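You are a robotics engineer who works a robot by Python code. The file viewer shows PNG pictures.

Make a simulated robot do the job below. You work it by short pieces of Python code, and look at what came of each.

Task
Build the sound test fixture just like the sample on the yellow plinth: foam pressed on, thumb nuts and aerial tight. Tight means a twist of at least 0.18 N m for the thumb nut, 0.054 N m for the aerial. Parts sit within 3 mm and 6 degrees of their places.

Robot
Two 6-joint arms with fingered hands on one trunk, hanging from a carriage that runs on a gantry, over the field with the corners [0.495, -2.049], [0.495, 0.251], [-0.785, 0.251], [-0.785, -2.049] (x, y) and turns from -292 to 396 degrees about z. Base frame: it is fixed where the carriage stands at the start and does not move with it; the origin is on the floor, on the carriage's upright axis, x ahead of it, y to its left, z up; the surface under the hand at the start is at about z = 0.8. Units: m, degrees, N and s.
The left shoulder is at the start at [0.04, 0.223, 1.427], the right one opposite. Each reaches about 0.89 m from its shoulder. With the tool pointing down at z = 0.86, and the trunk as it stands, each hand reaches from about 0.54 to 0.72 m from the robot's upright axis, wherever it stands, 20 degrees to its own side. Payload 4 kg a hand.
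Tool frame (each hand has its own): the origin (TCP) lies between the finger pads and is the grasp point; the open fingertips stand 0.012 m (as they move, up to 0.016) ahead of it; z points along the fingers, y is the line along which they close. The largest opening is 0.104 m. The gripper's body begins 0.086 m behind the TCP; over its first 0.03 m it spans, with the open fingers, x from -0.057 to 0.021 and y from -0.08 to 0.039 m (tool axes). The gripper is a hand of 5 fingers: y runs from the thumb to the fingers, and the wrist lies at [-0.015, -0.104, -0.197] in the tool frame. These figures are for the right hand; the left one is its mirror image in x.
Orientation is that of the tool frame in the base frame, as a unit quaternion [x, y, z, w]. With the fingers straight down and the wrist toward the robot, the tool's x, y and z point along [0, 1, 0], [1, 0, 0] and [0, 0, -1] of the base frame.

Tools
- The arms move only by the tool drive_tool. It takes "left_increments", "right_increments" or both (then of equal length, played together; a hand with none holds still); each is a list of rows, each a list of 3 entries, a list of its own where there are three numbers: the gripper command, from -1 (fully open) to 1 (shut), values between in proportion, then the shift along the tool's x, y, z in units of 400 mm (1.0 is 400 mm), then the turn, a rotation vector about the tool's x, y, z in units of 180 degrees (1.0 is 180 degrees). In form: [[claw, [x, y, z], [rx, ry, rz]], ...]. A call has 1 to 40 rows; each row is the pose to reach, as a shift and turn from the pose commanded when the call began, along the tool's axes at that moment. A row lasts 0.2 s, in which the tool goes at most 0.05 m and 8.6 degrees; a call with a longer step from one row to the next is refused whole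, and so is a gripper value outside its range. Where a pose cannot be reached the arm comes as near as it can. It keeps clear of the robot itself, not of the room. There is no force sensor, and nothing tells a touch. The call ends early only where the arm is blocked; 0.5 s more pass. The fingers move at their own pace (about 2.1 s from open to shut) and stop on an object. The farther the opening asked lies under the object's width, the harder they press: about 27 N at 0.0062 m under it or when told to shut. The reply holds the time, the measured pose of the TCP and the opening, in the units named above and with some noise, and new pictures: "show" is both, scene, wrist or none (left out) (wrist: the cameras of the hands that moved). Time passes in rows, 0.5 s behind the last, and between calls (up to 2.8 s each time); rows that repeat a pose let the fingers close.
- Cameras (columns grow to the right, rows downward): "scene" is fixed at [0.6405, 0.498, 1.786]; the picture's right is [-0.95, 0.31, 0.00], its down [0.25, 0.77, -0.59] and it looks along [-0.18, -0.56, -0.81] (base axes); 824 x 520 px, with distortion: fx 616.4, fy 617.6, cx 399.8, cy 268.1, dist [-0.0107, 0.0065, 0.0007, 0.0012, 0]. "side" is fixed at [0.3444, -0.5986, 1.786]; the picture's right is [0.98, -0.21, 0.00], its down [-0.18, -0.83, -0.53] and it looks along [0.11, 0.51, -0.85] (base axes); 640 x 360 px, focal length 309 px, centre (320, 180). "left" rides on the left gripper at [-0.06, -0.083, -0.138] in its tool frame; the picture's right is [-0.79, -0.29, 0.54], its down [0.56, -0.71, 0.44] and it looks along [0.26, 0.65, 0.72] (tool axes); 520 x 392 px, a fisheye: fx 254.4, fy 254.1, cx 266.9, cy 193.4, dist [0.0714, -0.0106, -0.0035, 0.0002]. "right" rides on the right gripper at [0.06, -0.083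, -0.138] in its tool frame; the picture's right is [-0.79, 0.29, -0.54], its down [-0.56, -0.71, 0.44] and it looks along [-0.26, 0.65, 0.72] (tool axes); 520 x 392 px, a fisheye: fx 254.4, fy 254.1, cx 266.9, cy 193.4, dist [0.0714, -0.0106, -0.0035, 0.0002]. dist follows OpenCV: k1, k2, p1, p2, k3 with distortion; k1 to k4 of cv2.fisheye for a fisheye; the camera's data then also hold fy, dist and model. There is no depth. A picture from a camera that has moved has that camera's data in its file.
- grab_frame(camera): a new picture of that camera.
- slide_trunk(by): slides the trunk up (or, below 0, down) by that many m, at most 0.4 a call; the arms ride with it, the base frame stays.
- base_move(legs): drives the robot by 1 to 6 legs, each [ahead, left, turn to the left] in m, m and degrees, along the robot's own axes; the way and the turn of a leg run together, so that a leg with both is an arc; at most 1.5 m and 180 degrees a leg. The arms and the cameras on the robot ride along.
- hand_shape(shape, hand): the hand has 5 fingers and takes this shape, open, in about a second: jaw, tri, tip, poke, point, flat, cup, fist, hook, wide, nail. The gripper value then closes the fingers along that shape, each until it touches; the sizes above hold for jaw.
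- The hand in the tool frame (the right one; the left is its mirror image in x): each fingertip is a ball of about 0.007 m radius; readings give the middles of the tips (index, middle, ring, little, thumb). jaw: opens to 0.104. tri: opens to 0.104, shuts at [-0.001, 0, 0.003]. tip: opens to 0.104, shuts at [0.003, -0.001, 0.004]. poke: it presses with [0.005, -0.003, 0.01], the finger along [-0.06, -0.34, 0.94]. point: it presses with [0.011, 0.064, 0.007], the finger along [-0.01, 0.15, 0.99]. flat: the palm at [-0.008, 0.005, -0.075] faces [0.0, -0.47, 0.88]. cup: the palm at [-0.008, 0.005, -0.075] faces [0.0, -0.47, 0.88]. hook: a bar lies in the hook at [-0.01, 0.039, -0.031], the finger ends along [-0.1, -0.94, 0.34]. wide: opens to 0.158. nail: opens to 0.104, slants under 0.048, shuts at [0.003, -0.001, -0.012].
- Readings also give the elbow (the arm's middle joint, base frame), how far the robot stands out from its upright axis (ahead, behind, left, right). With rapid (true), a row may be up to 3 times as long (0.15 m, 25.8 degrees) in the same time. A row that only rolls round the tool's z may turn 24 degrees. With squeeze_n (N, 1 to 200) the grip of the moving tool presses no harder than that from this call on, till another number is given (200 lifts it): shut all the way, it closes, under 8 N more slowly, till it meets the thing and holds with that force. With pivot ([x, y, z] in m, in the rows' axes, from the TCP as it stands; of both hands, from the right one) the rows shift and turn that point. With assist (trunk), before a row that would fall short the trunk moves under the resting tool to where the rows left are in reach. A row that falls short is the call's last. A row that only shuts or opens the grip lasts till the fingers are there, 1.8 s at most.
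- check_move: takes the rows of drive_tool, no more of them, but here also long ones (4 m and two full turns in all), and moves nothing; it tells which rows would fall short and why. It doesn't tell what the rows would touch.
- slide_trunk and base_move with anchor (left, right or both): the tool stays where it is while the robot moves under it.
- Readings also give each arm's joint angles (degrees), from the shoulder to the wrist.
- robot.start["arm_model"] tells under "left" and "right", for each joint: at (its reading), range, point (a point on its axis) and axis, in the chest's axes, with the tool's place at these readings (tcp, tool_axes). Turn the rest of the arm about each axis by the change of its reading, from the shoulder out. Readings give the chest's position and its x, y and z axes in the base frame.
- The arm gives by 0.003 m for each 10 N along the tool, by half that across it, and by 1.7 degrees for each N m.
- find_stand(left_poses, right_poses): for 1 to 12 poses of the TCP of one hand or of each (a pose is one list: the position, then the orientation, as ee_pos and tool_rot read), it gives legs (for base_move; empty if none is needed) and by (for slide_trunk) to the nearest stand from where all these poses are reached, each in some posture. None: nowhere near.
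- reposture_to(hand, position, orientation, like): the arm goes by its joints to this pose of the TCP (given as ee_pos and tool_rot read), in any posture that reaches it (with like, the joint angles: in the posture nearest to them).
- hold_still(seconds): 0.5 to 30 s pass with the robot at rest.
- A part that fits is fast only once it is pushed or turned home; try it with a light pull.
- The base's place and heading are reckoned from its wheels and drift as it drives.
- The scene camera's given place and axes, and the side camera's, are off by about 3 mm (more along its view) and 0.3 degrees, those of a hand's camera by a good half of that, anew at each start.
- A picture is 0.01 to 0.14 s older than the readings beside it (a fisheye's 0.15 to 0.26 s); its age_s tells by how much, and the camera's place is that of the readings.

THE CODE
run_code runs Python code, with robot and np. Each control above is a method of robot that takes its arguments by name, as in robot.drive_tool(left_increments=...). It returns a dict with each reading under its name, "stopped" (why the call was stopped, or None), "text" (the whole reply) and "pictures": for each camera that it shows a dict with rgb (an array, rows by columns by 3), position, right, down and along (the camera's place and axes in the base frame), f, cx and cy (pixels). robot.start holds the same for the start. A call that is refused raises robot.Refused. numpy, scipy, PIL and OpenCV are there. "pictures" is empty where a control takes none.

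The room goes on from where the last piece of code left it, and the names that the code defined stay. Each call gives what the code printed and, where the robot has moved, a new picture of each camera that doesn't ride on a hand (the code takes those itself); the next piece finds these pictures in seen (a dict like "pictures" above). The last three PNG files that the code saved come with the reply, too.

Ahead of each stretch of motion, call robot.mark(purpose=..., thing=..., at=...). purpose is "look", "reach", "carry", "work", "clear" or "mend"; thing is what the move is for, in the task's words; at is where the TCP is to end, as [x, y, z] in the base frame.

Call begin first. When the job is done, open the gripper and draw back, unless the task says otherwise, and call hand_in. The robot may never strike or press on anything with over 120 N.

Request:
begin()

```text
The code runs in /workdir/runs/start0.
time_s: 0.0
left_ee_pos: [0.5925, 0.424, 1.0758]
left_tool_rot: [0.707, 0.707, -0.001, 0.0]
left_finger_gap: 0.1037
left_shape: jaw
left_fingertips: [[-0.0109, 0.0571, 0.0032], [0.0097, 0.0591, 0.004], [0.0301, 0.0582, -0.0007], [0.055, 0.0554, -0.0178], [-0.0001, -0.0586, 0.0015]]
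left_joint angles: [25.0, 25.1, 0.0, 92.0, 24.9, -79.8, 0.9]
left_elbow: [0.1979, 0.3705, 1.1562]
right_ee_pos: [0.3609, -0.331, 1.0749]
right_tool_rot: [0.707, 0.708, 0.0, 0.0]
right_finger_gap: 0.1037
right_shape: jaw
right_fingertips: [[0.0111, 0.0583, 0.0029], [-0.0105, 0.0591, 0.0042], [-0.0303, 0.0589, -0.0002], [-0.0553, 0.0551, -0.0182], [0.0002, -0.059, 0.0017]]
right_joint angles: [-20.3, 35.8, 0.0, 142.8, 18.7, -80.9, 28.2]
right_elbow: [-0.0278, -0.4251, 1.1536]
trunk travel left (down, up): [-0.6, 0.2]
robot x, y, heading: [0.0005, -0.0018, 0.3]
stands out: [0.668, 0.104, 0.487, 0.501]
chest position: [-0.0003, 0.0002, 1.4274]
chest axes: [[1.0, 0.0, 0.0], [0.0, 1.0, 0.0], [0.0, 0.0, 1.0]]
at 0 s; pictures: scene, side
```

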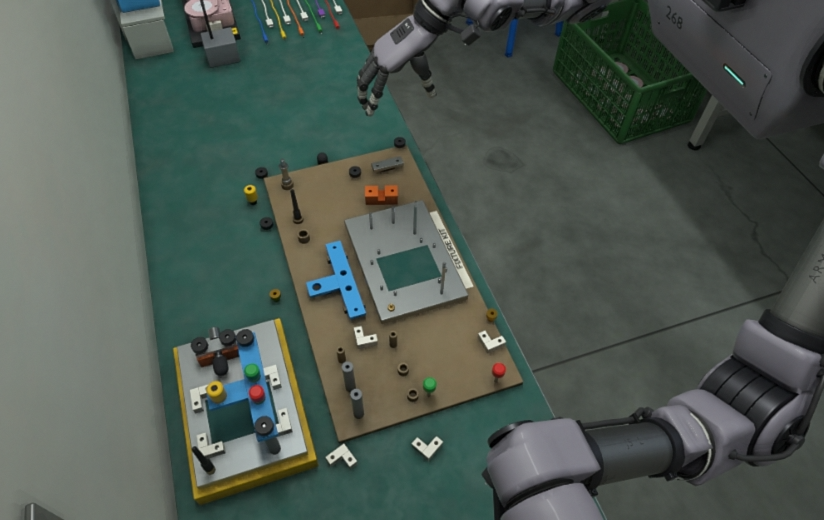

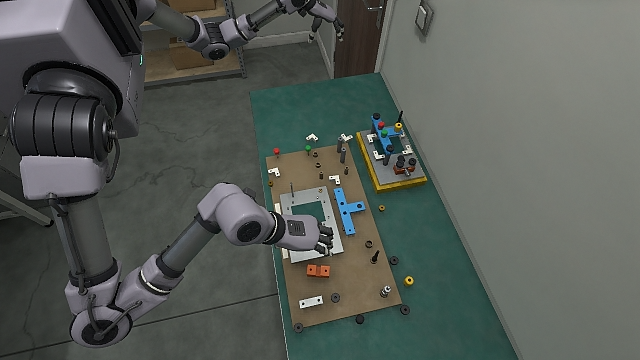

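```python
import numpy as np, cv2, json
from PIL import Image
S=robot.start
print(S.keys())
print(S['text'] if 'text' in S else '')
print(S['arm_model'])
for k,v in S['pictures'].items():
    print(k,{a:b for a,b in v.items() if a!='rgb'})
def crop(pic,box,s,name):
    im=Image.fromarray(pic['rgb'] if isinstance(pic,dict) else pic).crop(box)
    im=im.resize((int(im.width*s),int(im.height*s)),Image.LANCZOS); im.save(name)
crop(S['pictures']['scene'],(160,300,340,510),5,'a.png')
crop(S['pictures']['scene'],(230,125,540,480),3.3,'b.png')
crop(S['pictures']['side'],(255,95,445,345),4.5,'c.png')
```

```text
dict_keys(['stopped', 'text', 'time_s', 'left_ee_pos', 'left_tool_rot', 'left_finger_gap', 'left_shape', 'left_fingertips', 'left_joint angles', 'left_elbow', 'right_ee_pos', 'right_tool_rot', 'right_finger_gap', 'right_shape', 'right_fingertips', 'right_joint angles', 'right_elbow', 'trunk travel left (down, up)', 'robot x, y, heading', 'stands out', 'chest position', 'chest axes', 'pictures', 'arm_model'])
time_s: 0.0
left_ee_pos: [0.5925, 0.424, 1.0758]
left_tool_rot: [0.707, 0.707, -0.001, 0.0]
left_finger_gap: 0.1037
left_shape: jaw
left_fingertips: [[-0.0109, 0.0571, 0.0032], [0.0097, 0.0591, 0.004], [0.0301, 0.0582, -0.0007], [0.055, 0.0554, -0.0178], [-0.0001, -0.0586, 0.0015]]
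left_joint angles: [25.0, 25.1, 0.0, 92.0, 24.9, -79.8, 0.9]
left_elbow: [0.1979, 0.3705, 1.1562]
right_ee_pos: [0.3609, -0.331, 1.0749]
right_tool_rot: [0.707, 0.708, 0.0, 0.0]
right_finger_gap: 0.1037
right_shape: jaw
right_fingertips: [[0.0111, 0.0583, 0.0029], [-0.0105, 0.0591, 0.0042], [-0.0303, 0.0589, -0.0002], [-0.0553, 0.0551, -0.0182], [0.0002, -0.059, 0.0017]]
right_joint angles: [-20.3, 35.8, 0.0, 142.8, 18.7, -80.9, 28.2]
right_elbow: [-0.0278, -0.4251, 1.1536]
trunk travel left (down, up): [-0.6, 0.2]
robot x, y, heading: [0.0005, -0.0018, 0.3]
stands out: [0.668, 0.104, 0.487, 0.501]
chest position: [-0.0003, 0.0002, 1.4274]
chest axes: [[1.0, 0.0, 0.0], [0.0, 1.0, 0.0], [0.0, 0.0, 1.0]]
{'left': {'at': [25.0, 25.08, 0.0, 91.99, 24.91, -79.8, 0.86], 'range': [[-66.0, 170.0], [-23.0, 147.0], [0.0, 0.0], [2.0, 144.0], [-164.0, 164.0], [-115.0, 115.0], [-172.0, 172.0]], 'point': [[0.04, 0.1524, 0.0], [0.04, 0.223, 0.0], [0.0795, 0.2667, -0.0847], [0.1992, 0.3689, -0.2697], [0.2999, 0.3802, -0.2495], [0.4881, 0.4397, -0.1542], [0.5212, 0.4397, -0.1982]], 'axis': [[0.0, -1.0, 0.0], [0.9063, 0.0, 0.4226], [0.0, 0.0, 0.0], [0.1791, -0.9057, -0.3841], [-0.8925, 0.0147, -0.4509], [-0.0119, -0.9999, -0.009], [-0.6018, 0.0, 0.7986]], 'slides': [False, False, False, False, False, False, False], 'tcp': [0.5925, 0.4247, -0.3515], 'tool_axes': [[-0.0001, 1.0, 0.0], [1.0, 0.0001, 0.0], [0.0, 0.0, -1.0]]}, 'right': {'at': [-20.27, 35.83, 0.0, 142.83, 18.7, -80.88, 28.16], 'range': [[-66.0, 170.0], [-23.0, 147.0], [0.0, 0.0], [2.0, 144.0], [-164.0, 164.0], [-115.0, 115.0], [-172.0, 172.0]], 'point': [[0.04, -0.1523, 0.0], [0.04, -0.223, 0.0], [0.011, -0.2834, -0.0785], [-0.0283, -0.4244, -0.2722], [0.0674, -0.389, -0.2553], [0.257, -0.3462, -0.1541], [0.2901, -0.3462, -0.1981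]], 'axis': [[0.0, -1.0, 0.0], [-0.9381, 0.0, 0.3464], [0.0, 0.0, 0.0], [0.2028, -0.8108, 0.5491], [0.7906, 0.4664, 0.3967], [0.3773, -0.8814, 0.2843], [0.6015, -0.0002, -0.7989]], 'slides': [False, False, False, False, False, False, False], 'tcp': [0.3614, -0.3313, -0.3514], 'tool_axes': [[-0.0004, 1.0, -0.0006], [1.0, 0.0004, -0.0004], [-0.0004, -0.0006, -1.0]]}}
scene {'position': array([0.6405, 0.498 , 1.786 ]), 'right': array([-0.9492,  0.3147,  0.    ]), 'down': array([ 0.2546,  0.7678, -0.588 ]), 'along': array([-0.185 , -0.5581, -0.8089]), 'f': 616.4, 'cx': 399.8, 'cy': 268.1, 'fy': 617.6, 'dist': array([-0.0107,  0.0065,  0.0007,  0.0012,  0.    ]), 'model': 'radial', 'age_s': 0.05}
right {'position': array([ 0.2783, -0.2711,  1.2141]), 'right': array([ 0.2909, -0.7879,  0.5428]), 'down': array([-0.7051, -0.5601, -0.435 ]), 'along': array([ 0.6467, -0.2561, -0.7184]), 'f': 254.4, 'cx': 266.9, 'cy': 193.4, 'fy': 254.1, 'dist': array([ 0.0714, -0.0106, -0.0035,  0.0002]), 'model': 'fisheye', 'age_s': 0.187}
left {'position': array([0.509 , 0.3645, 1.2137]), 'right': array([-0.2883, -0.7883, -0.5437]), 'down': array([-0.7052,  0.5589, -0.4363]), 'along': array([ 0.6478,  0.2575, -0.717 ]), 'f': 254.4, 'cx': 266.9, 'cy': 193.4, 'fy': 254.1, 'dist': array([ 0.0714, -0.0106, -0.0035,  0.0002]), 'model': 'fisheye', 'age_s': 0.22}
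side {'position': array([ 0.3444, -0.5986,  1.786 ]), 'right': array([ 0.9767, -0.2144,  0.    ]), 'down': array([-0.1824, -0.831 , -0.5254]), 'along': array([ 0.1127,  0.5132, -0.8508]), 'f': 308.6, 'cx': 320.0, 'cy': 180.0, 'age_s': 0.086}
at 0 s; pictures: a.png, b.png, c.png
```

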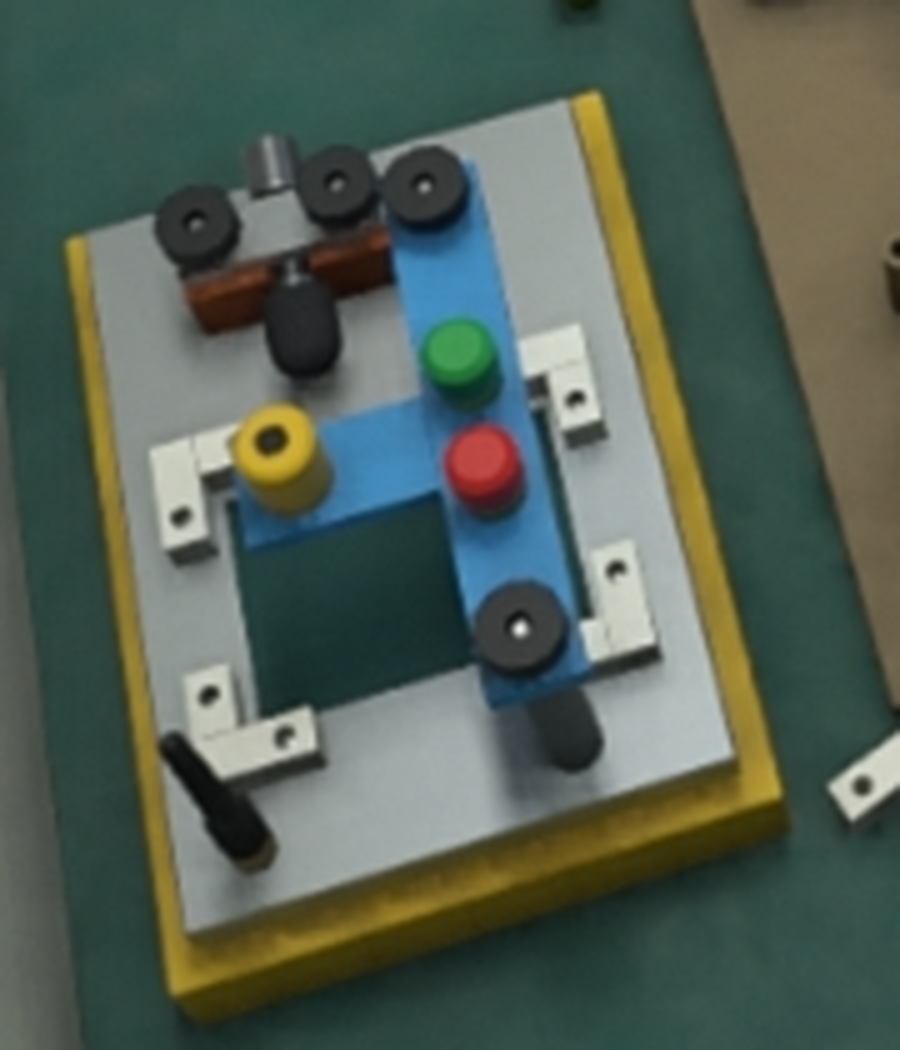

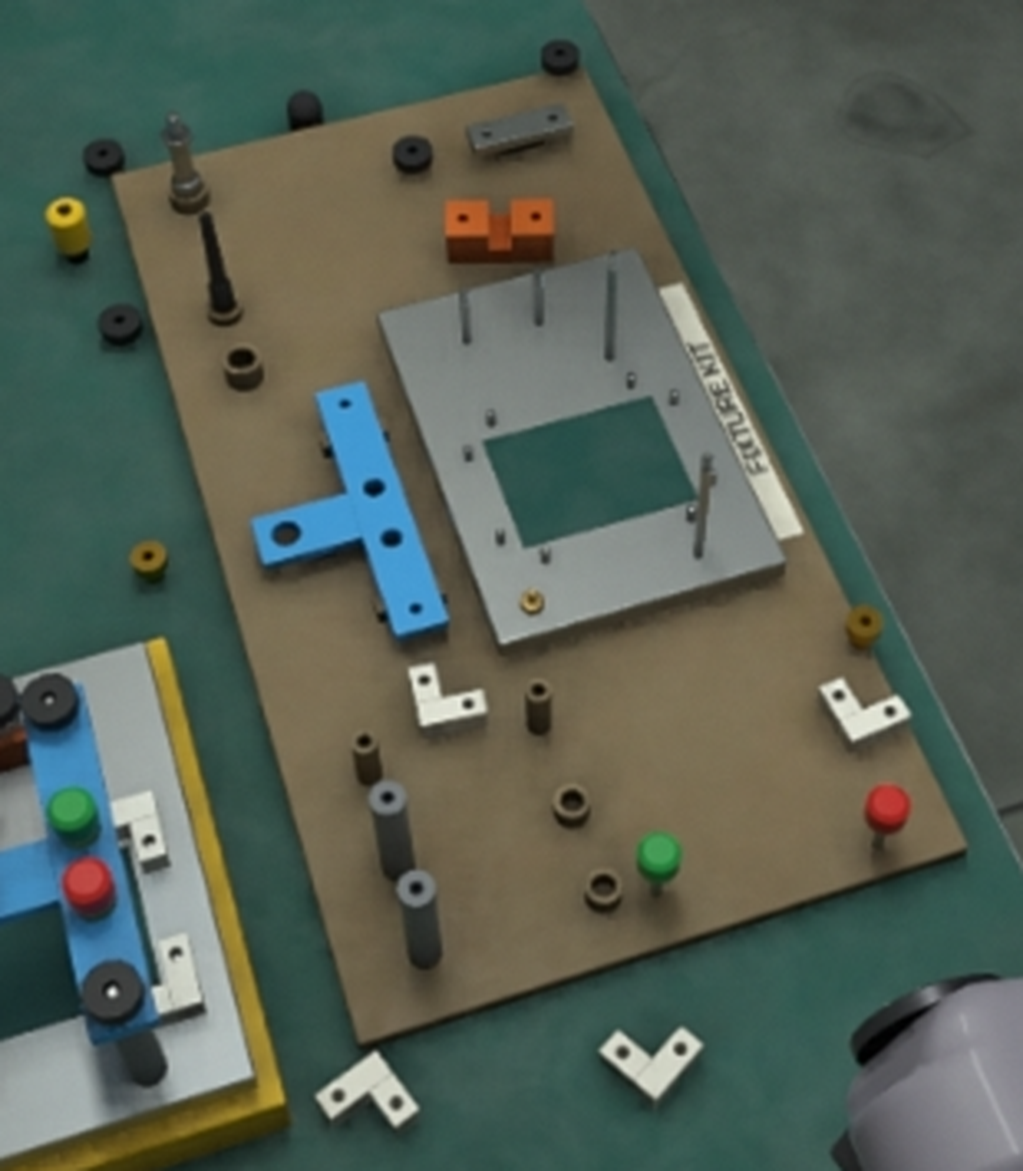

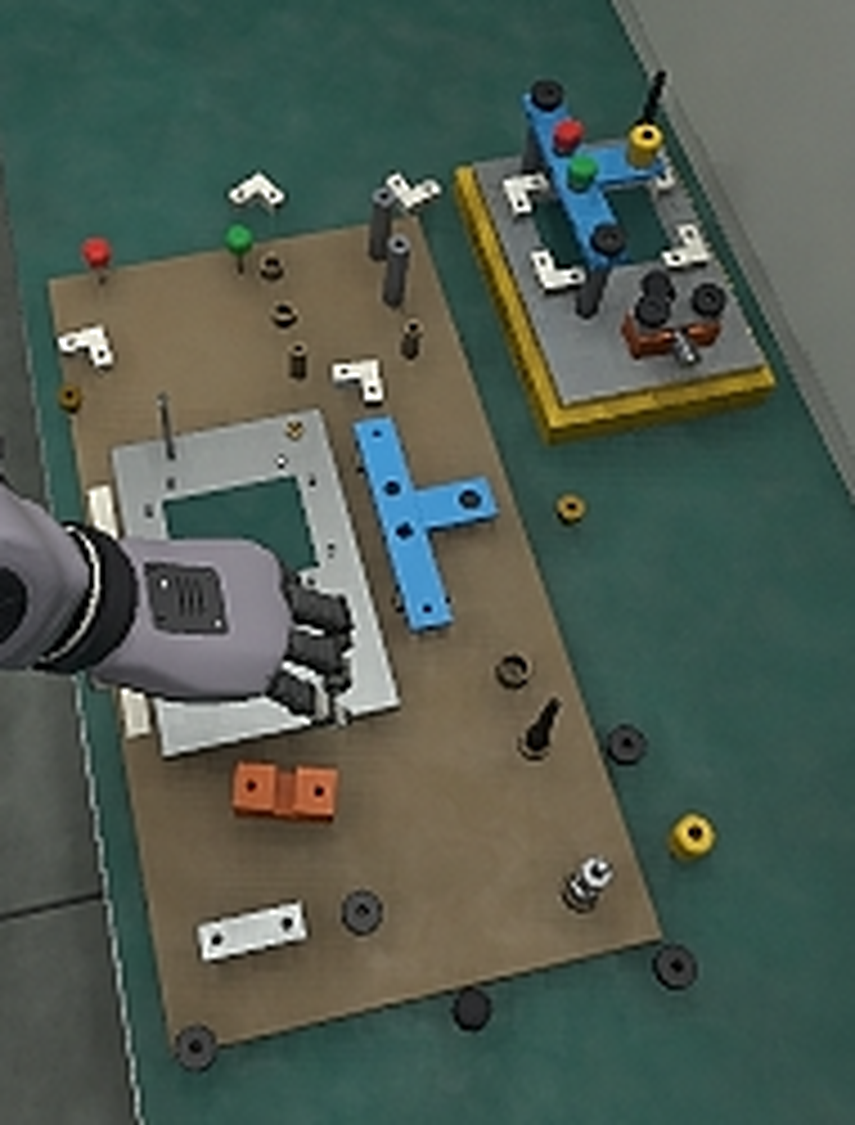

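```python
def grab(cam,n=1):
    ims=[]
    for i in range(n):
        r=robot.grab_frame(camera=cam)
        p=r['pictures'][cam]; ims.append(p['rgb'].astype(np.float32))
    p=dict(p); p['rgb']=np.clip(np.mean(ims,0),0,255).astype(np.uint8); p['f32']=np.mean(ims,0)
    return p
r=robot.grab_frame(camera='left'); print(r['text'], r.keys())
P0={c:grab(c,8) for c in ['scene','side','left','right']}
crop(P0['left'],(0,0,520,392),2.5,'a.png')
crop(P0['right'],(0,0,520,392),2.5,'b.png')
crop(P0['side'],(345,100,440,200),10,'c.png')
```

```text
taken dict_keys(['stopped', 'text', 'taken', 'pictures'])
at 0 s; pictures: a.png, b.png, c.png
```

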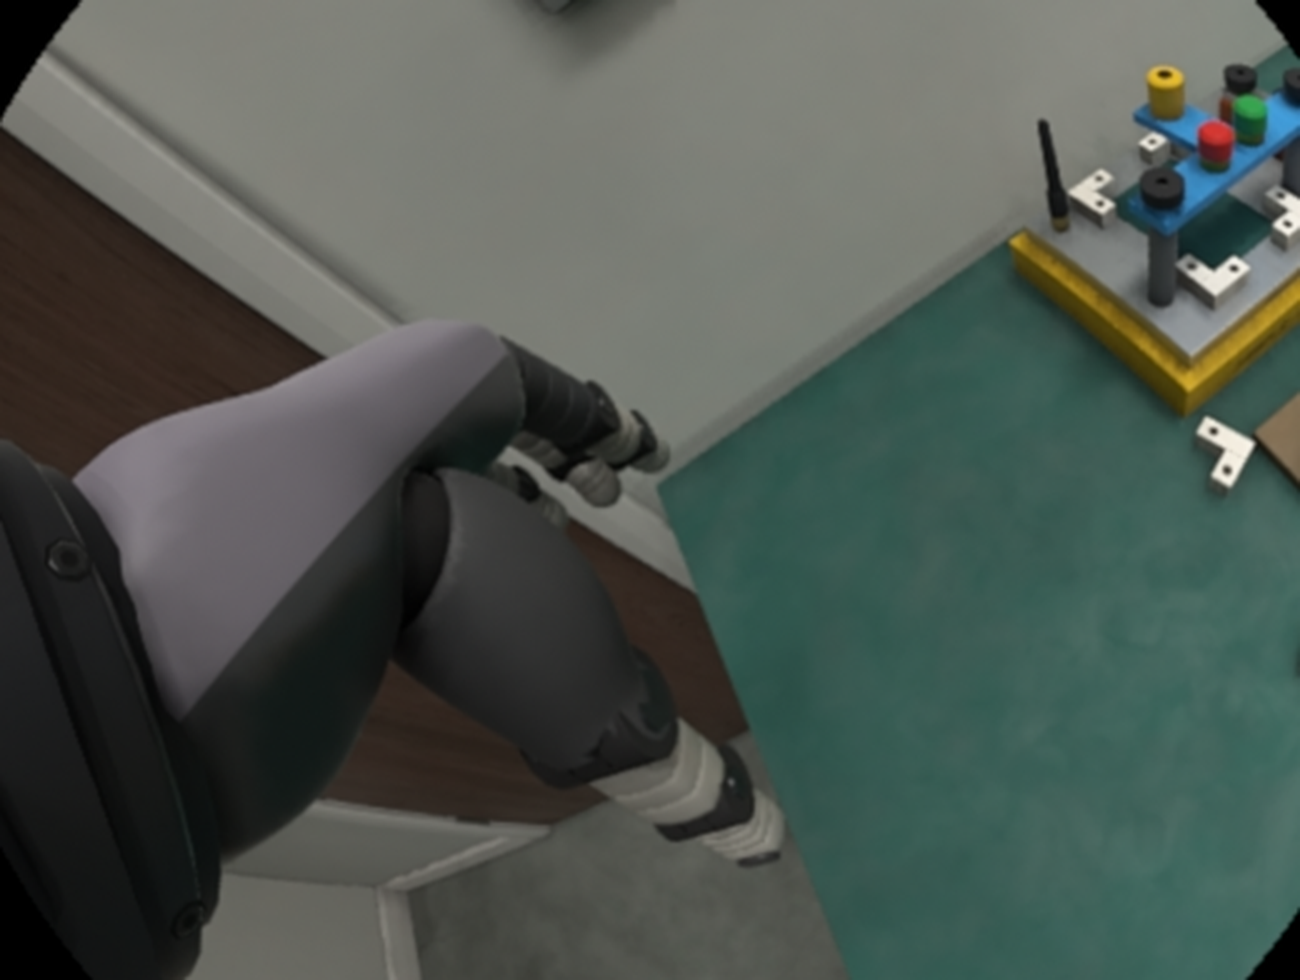

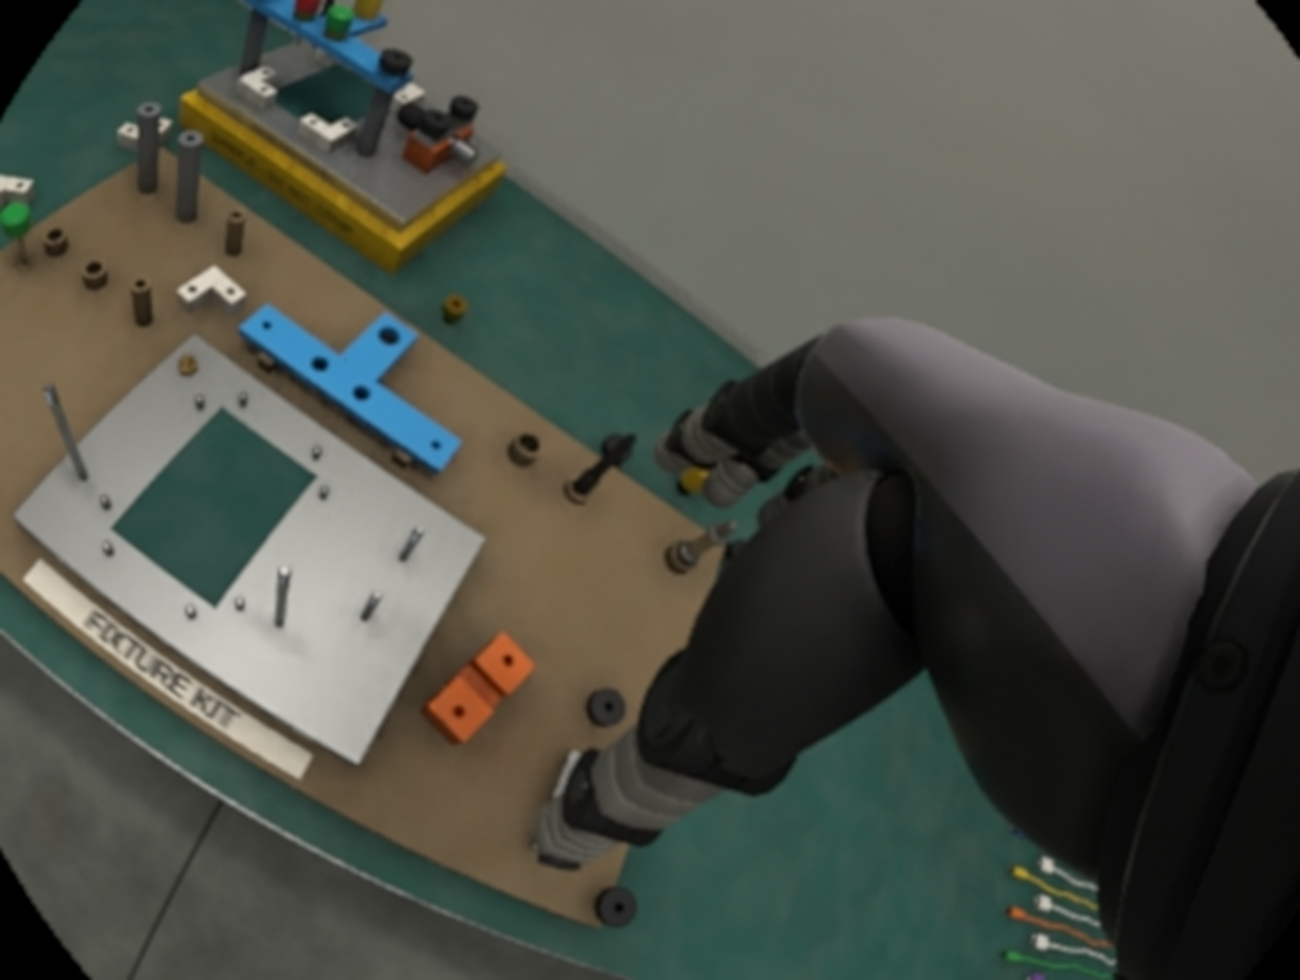

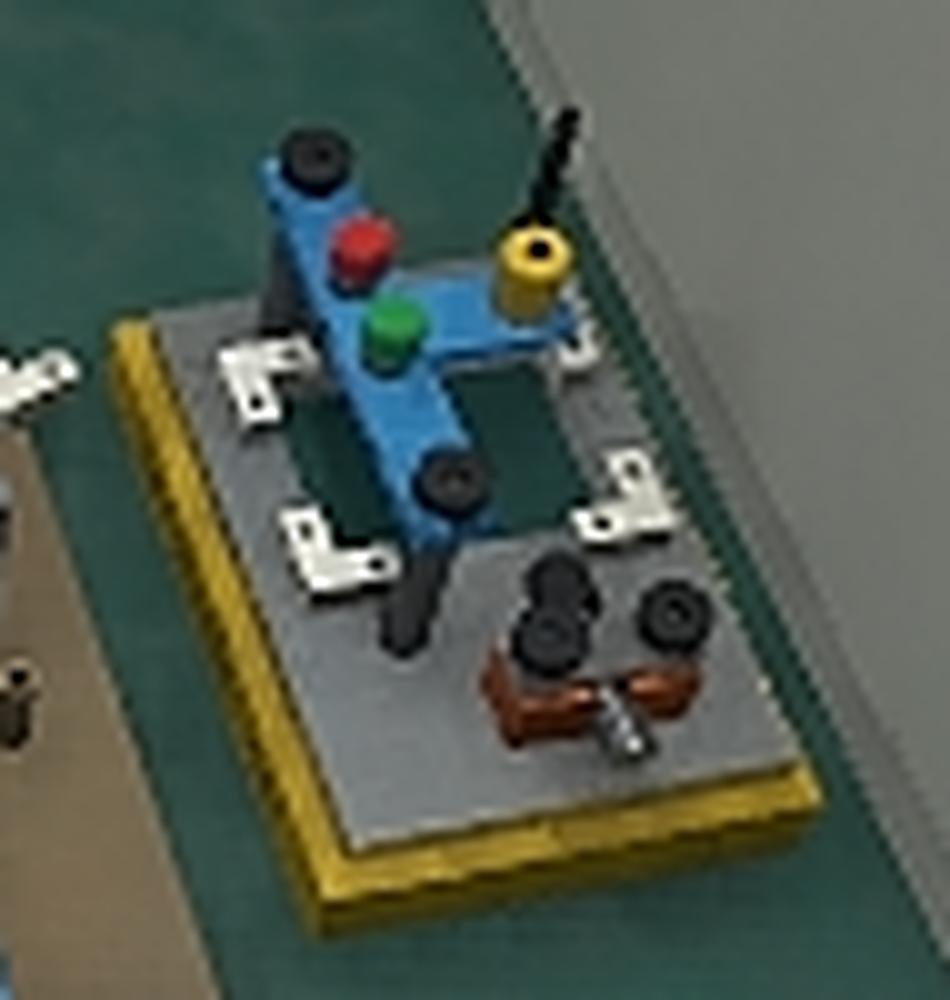

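```python
from scipy.spatial.transform import Rotation as Rot
from scipy.optimize import least_squares
from PIL import ImageDraw
def camR(p):
    R=np.array([p['right'],p['down'],p['along']],float)
    u,s,vt=np.linalg.svd(R); return u@vt
def proj(p,X):
    X=np.atleast_2d(np.array(X,float)); c=(X-p['position'])@camR(p).T
    fx=p['f']; fy=p.get('fy',fx); m=p.get('model')
    if m=='fisheye':
        r=np.hypot(c[:,0],c[:,1])+1e-12; th=np.arctan2(r,c[:,2]); k=p['dist']
        td=th*(1+k[0]*th**2+k[1]*th**4+k[2]*th**6+k[3]*th**8)
        x=c[:,0]/r*td; y=c[:,1]/r*td
    else:
        x=c[:,0]/c[:,2]; y=c[:,1]/c[:,2]
        if 'dist' in p:
            k1,k2,p1,p2,k3=p['dist']; r2=x*x+y*y; d=1+k1*r2+k2*r2**2+k3*r2**3
            x,y=x*d+2*p1*x*y+p2*(r2+2*x*x), y*d+p1*(r2+2*y*y)+2*p2*x*y
    return np.stack([fx*x+p['cx'],fy*y+p['cy']],1)
def ray(p,uv):
    fx=p['f']; fy=p.get('fy',fx); x=(uv[0]-p['cx'])/fx; y=(uv[1]-p['cy'])/fy
    if p.get('model')=='fisheye':
        td=np.hypot(x,y)+1e-12; th=td; k=p['dist']
        for i in range(30): th=td/(1+k[0]*th**2+k[1]*th**4+k[2]*th**6+k[3]*th**8)
        d=np.array([x/td*np.sin(th),y/td*np.sin(th),np.cos(th)])
    else:
        if 'dist' in p:
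            k1,k2,p1,p2,k3=p['dist']; x0,y0=x,y
            for i in range(20):
                r2=x*x+y*y; d=1+k1*r2+k2*r2**2+k3*r2**3
                x,y=(x0-2*p1*x*y-p2*(r2+2*x*x))/d,(y0-p1*(r2+2*y*y)-2*p2*x*y)/d
        d=np.array([x,y,1.0])
    d=camR(p).T@d; return d/np.linalg.norm(d)
def onz(p,uv,z):
    d=ray(p,uv); return p['position']+d*(z-p['position'][2])/d[2]
def tri(obs):
    A=np.zeros((3,3)); b=np.zeros(3)
    for p,uv in obs:
        d=ray(p,uv); M=np.eye(3)-np.outer(d,d); A+=M; b+=M@p['position']
    X=np.linalg.solve(A,b)
    return X,[np.round(proj(p,X)[0]-uv,1).tolist() for p,uv in obs]
def zoom(p,box,s,name=None,grid=10,pts=None,gamma=1.0,lines=None):
    x0,y0,x1,y1=box
    src=p['f32'] if 'f32' in p else p['rgb'].astype(np.float32)
    W,H=int((x1-x0)*s),int((y1-y0)*s)
    M=np.array([[1/s,0,x0],[0,1/s,y0]])
    im=cv2.warpAffine(src,M,(W,H),flags=cv2.INTER_CUBIC|cv2.WARP_INVERSE_MAP)
    im=(255*(np.clip(im,0,255)/255)**gamma).astype(np.uint8)
    im=Image.fromarray(im); d=ImageDraw.Draw(im)
    if grid:
        for u in range(int(np.ceil(x0/grid))*grid,int(x1),grid):
            d.line([((u-x0)*s,0),((u-x0)*s,8)],fill=(255,255,0)); d.text(((u-x0)*s+2,8),str(u),fill=(255,255,0))
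        for v in range(int(np.ceil(y0/grid))*grid,int(y1),grid):
            d.line([(0,(v-y0)*s),(8,(v-y0)*s)],fill=(255,255,0)); d.text((10,(v-y0)*s-4),str(v),fill=(255,255,0))
    if pts is not None:
        for u,v in proj(p,pts):
            a,b=(u-x0)*s,(v-y0)*s; d.line([(a-4,b),(a+4,b)],fill=(255,0,255)); d.line([(a,b-4),(a,b+4)],fill=(255,0,255))
    if lines is not None:
        for L in lines:
            q=(proj(p,L)-[x0,y0])*s; d.line([tuple(t) for t in q],fill=(0,255,255))
    if name: im.save(name)
    return im
np.set_printoptions(precision=4,suppress=True,linewidth=150)
zoom(P0['left'],(395,10,520,175),7,'a.png',gamma=0.7)
zoom(P0['right'],(60,0,220,140),7,'b.png',gamma=0.7)
zoom(P0['scene'],(235,130,415,250),7,'c.png',gamma=0.7)
```

```text
at 0 s; pictures: a.png, b.png, c.png
```

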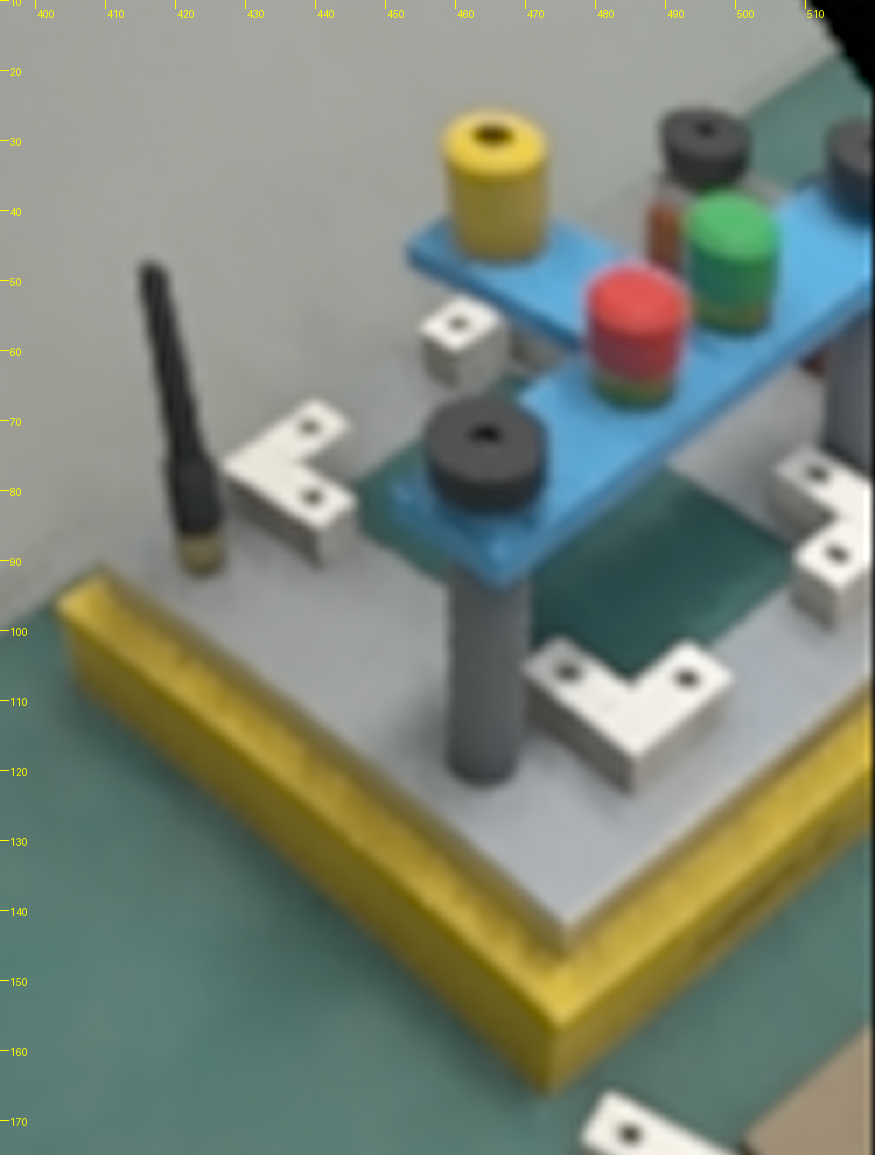

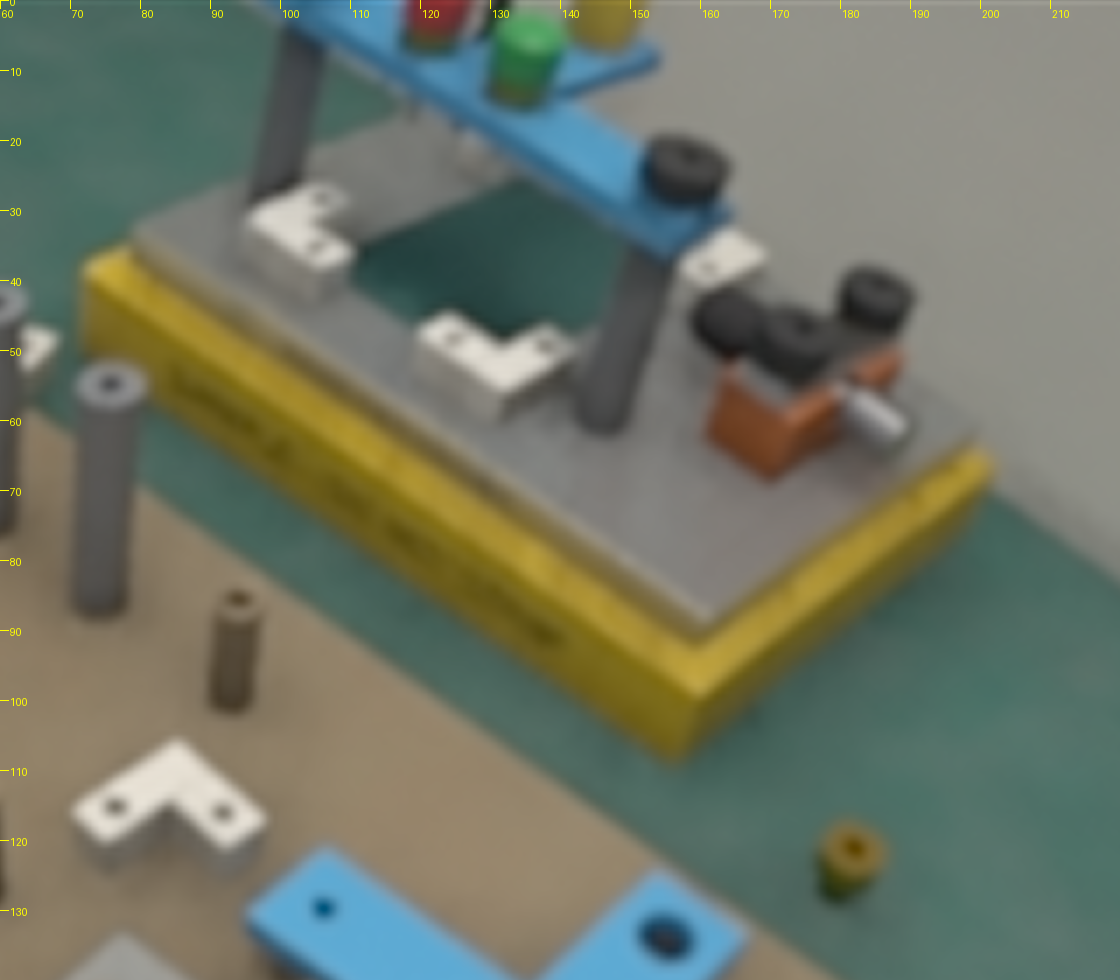

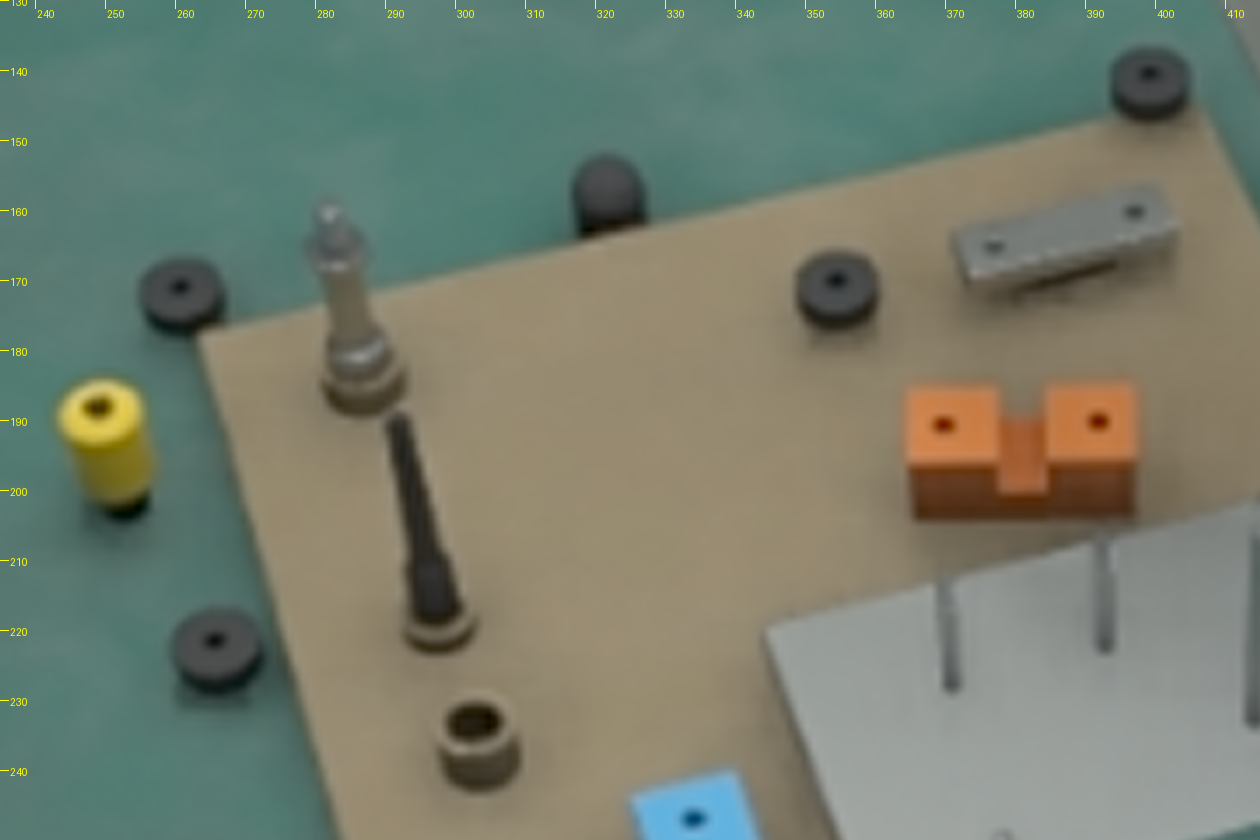

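```python
zoom(P0['scene'],(295,190,480,330),7,'a.png',gamma=0.8)
zoom(P0['scene'],(320,300,525,475),6,'b.png',gamma=0.8)
zoom(P0['scene'],(165,310,325,505),6.5,'c.png',gamma=0.7)
```

```text
at 0 s; pictures: a.png, b.png, c.png
```

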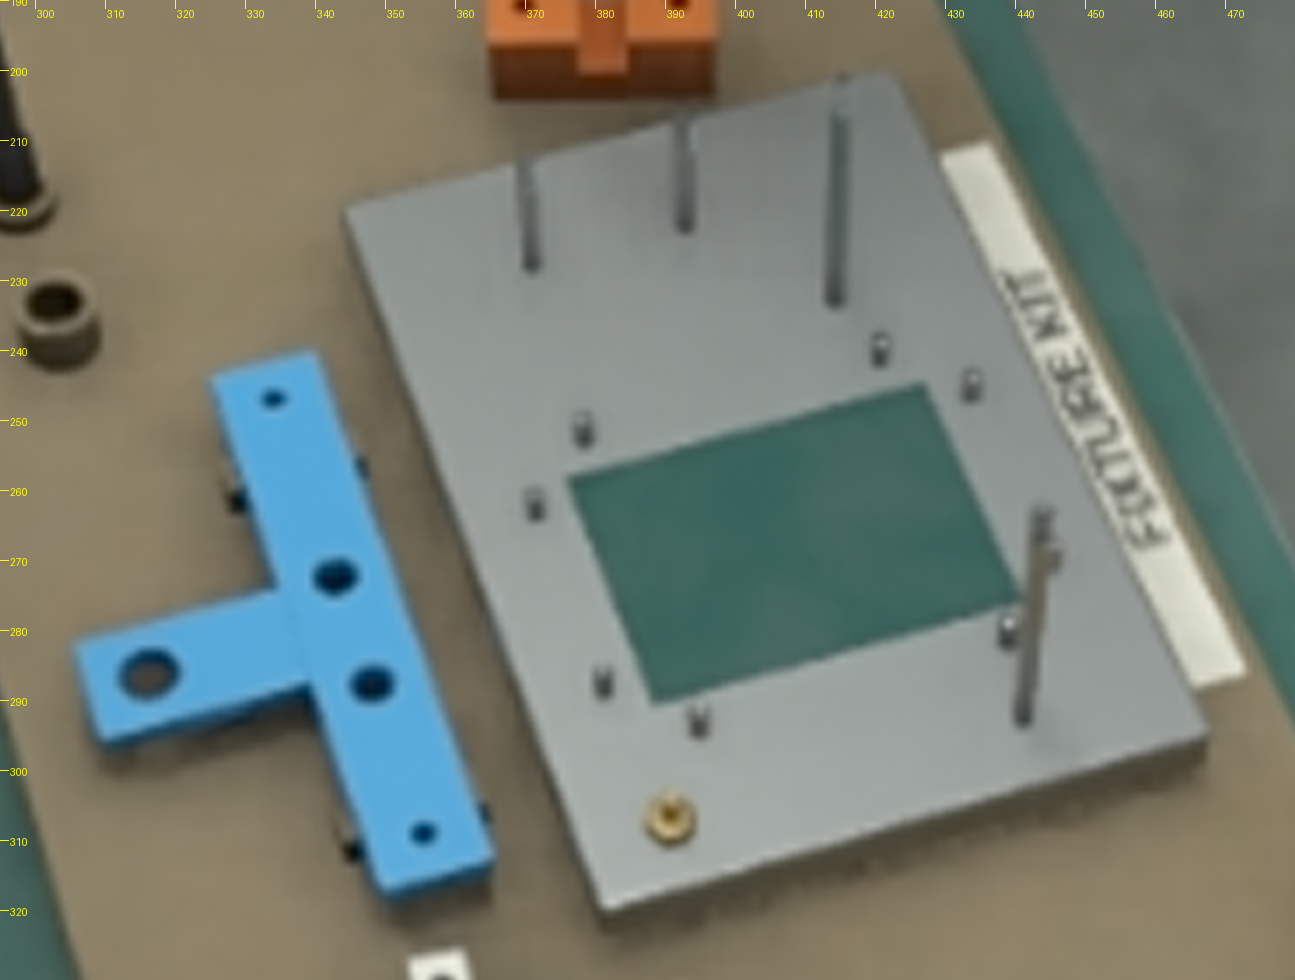

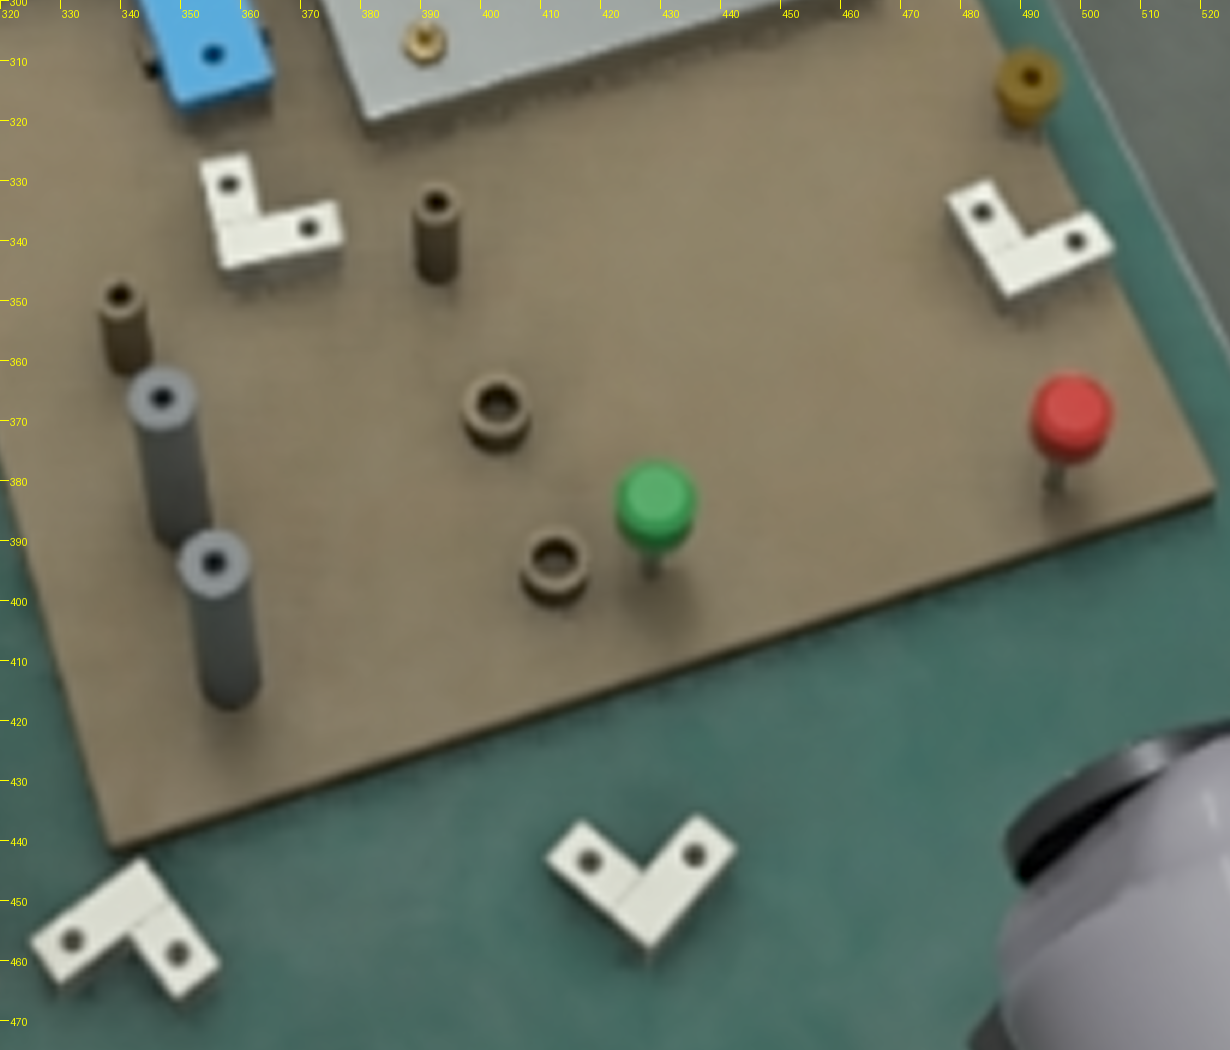

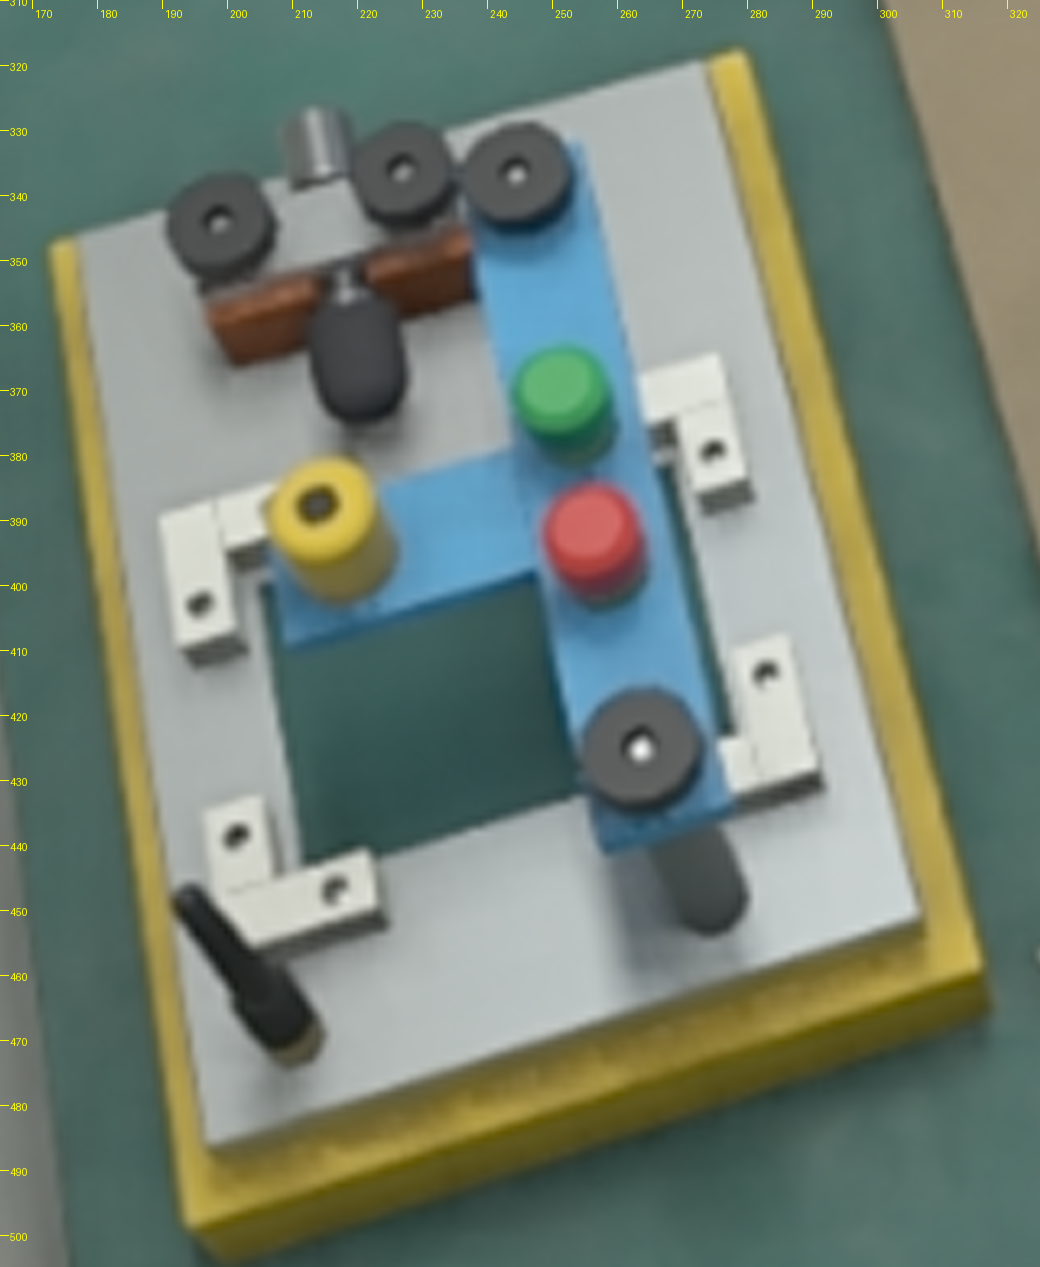

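```python
zoom(P0['side'],(260,125,395,245),9,'a.png',gamma=0.8)
zoom(P0['side'],(280,230,425,340),8,'b.png',gamma=0.8)
zoom(P0['right'],(0,110,230,320),5.5,'c.png',gamma=0.8)
```

```text
at 0 s; pictures: a.png, b.png, c.png
```

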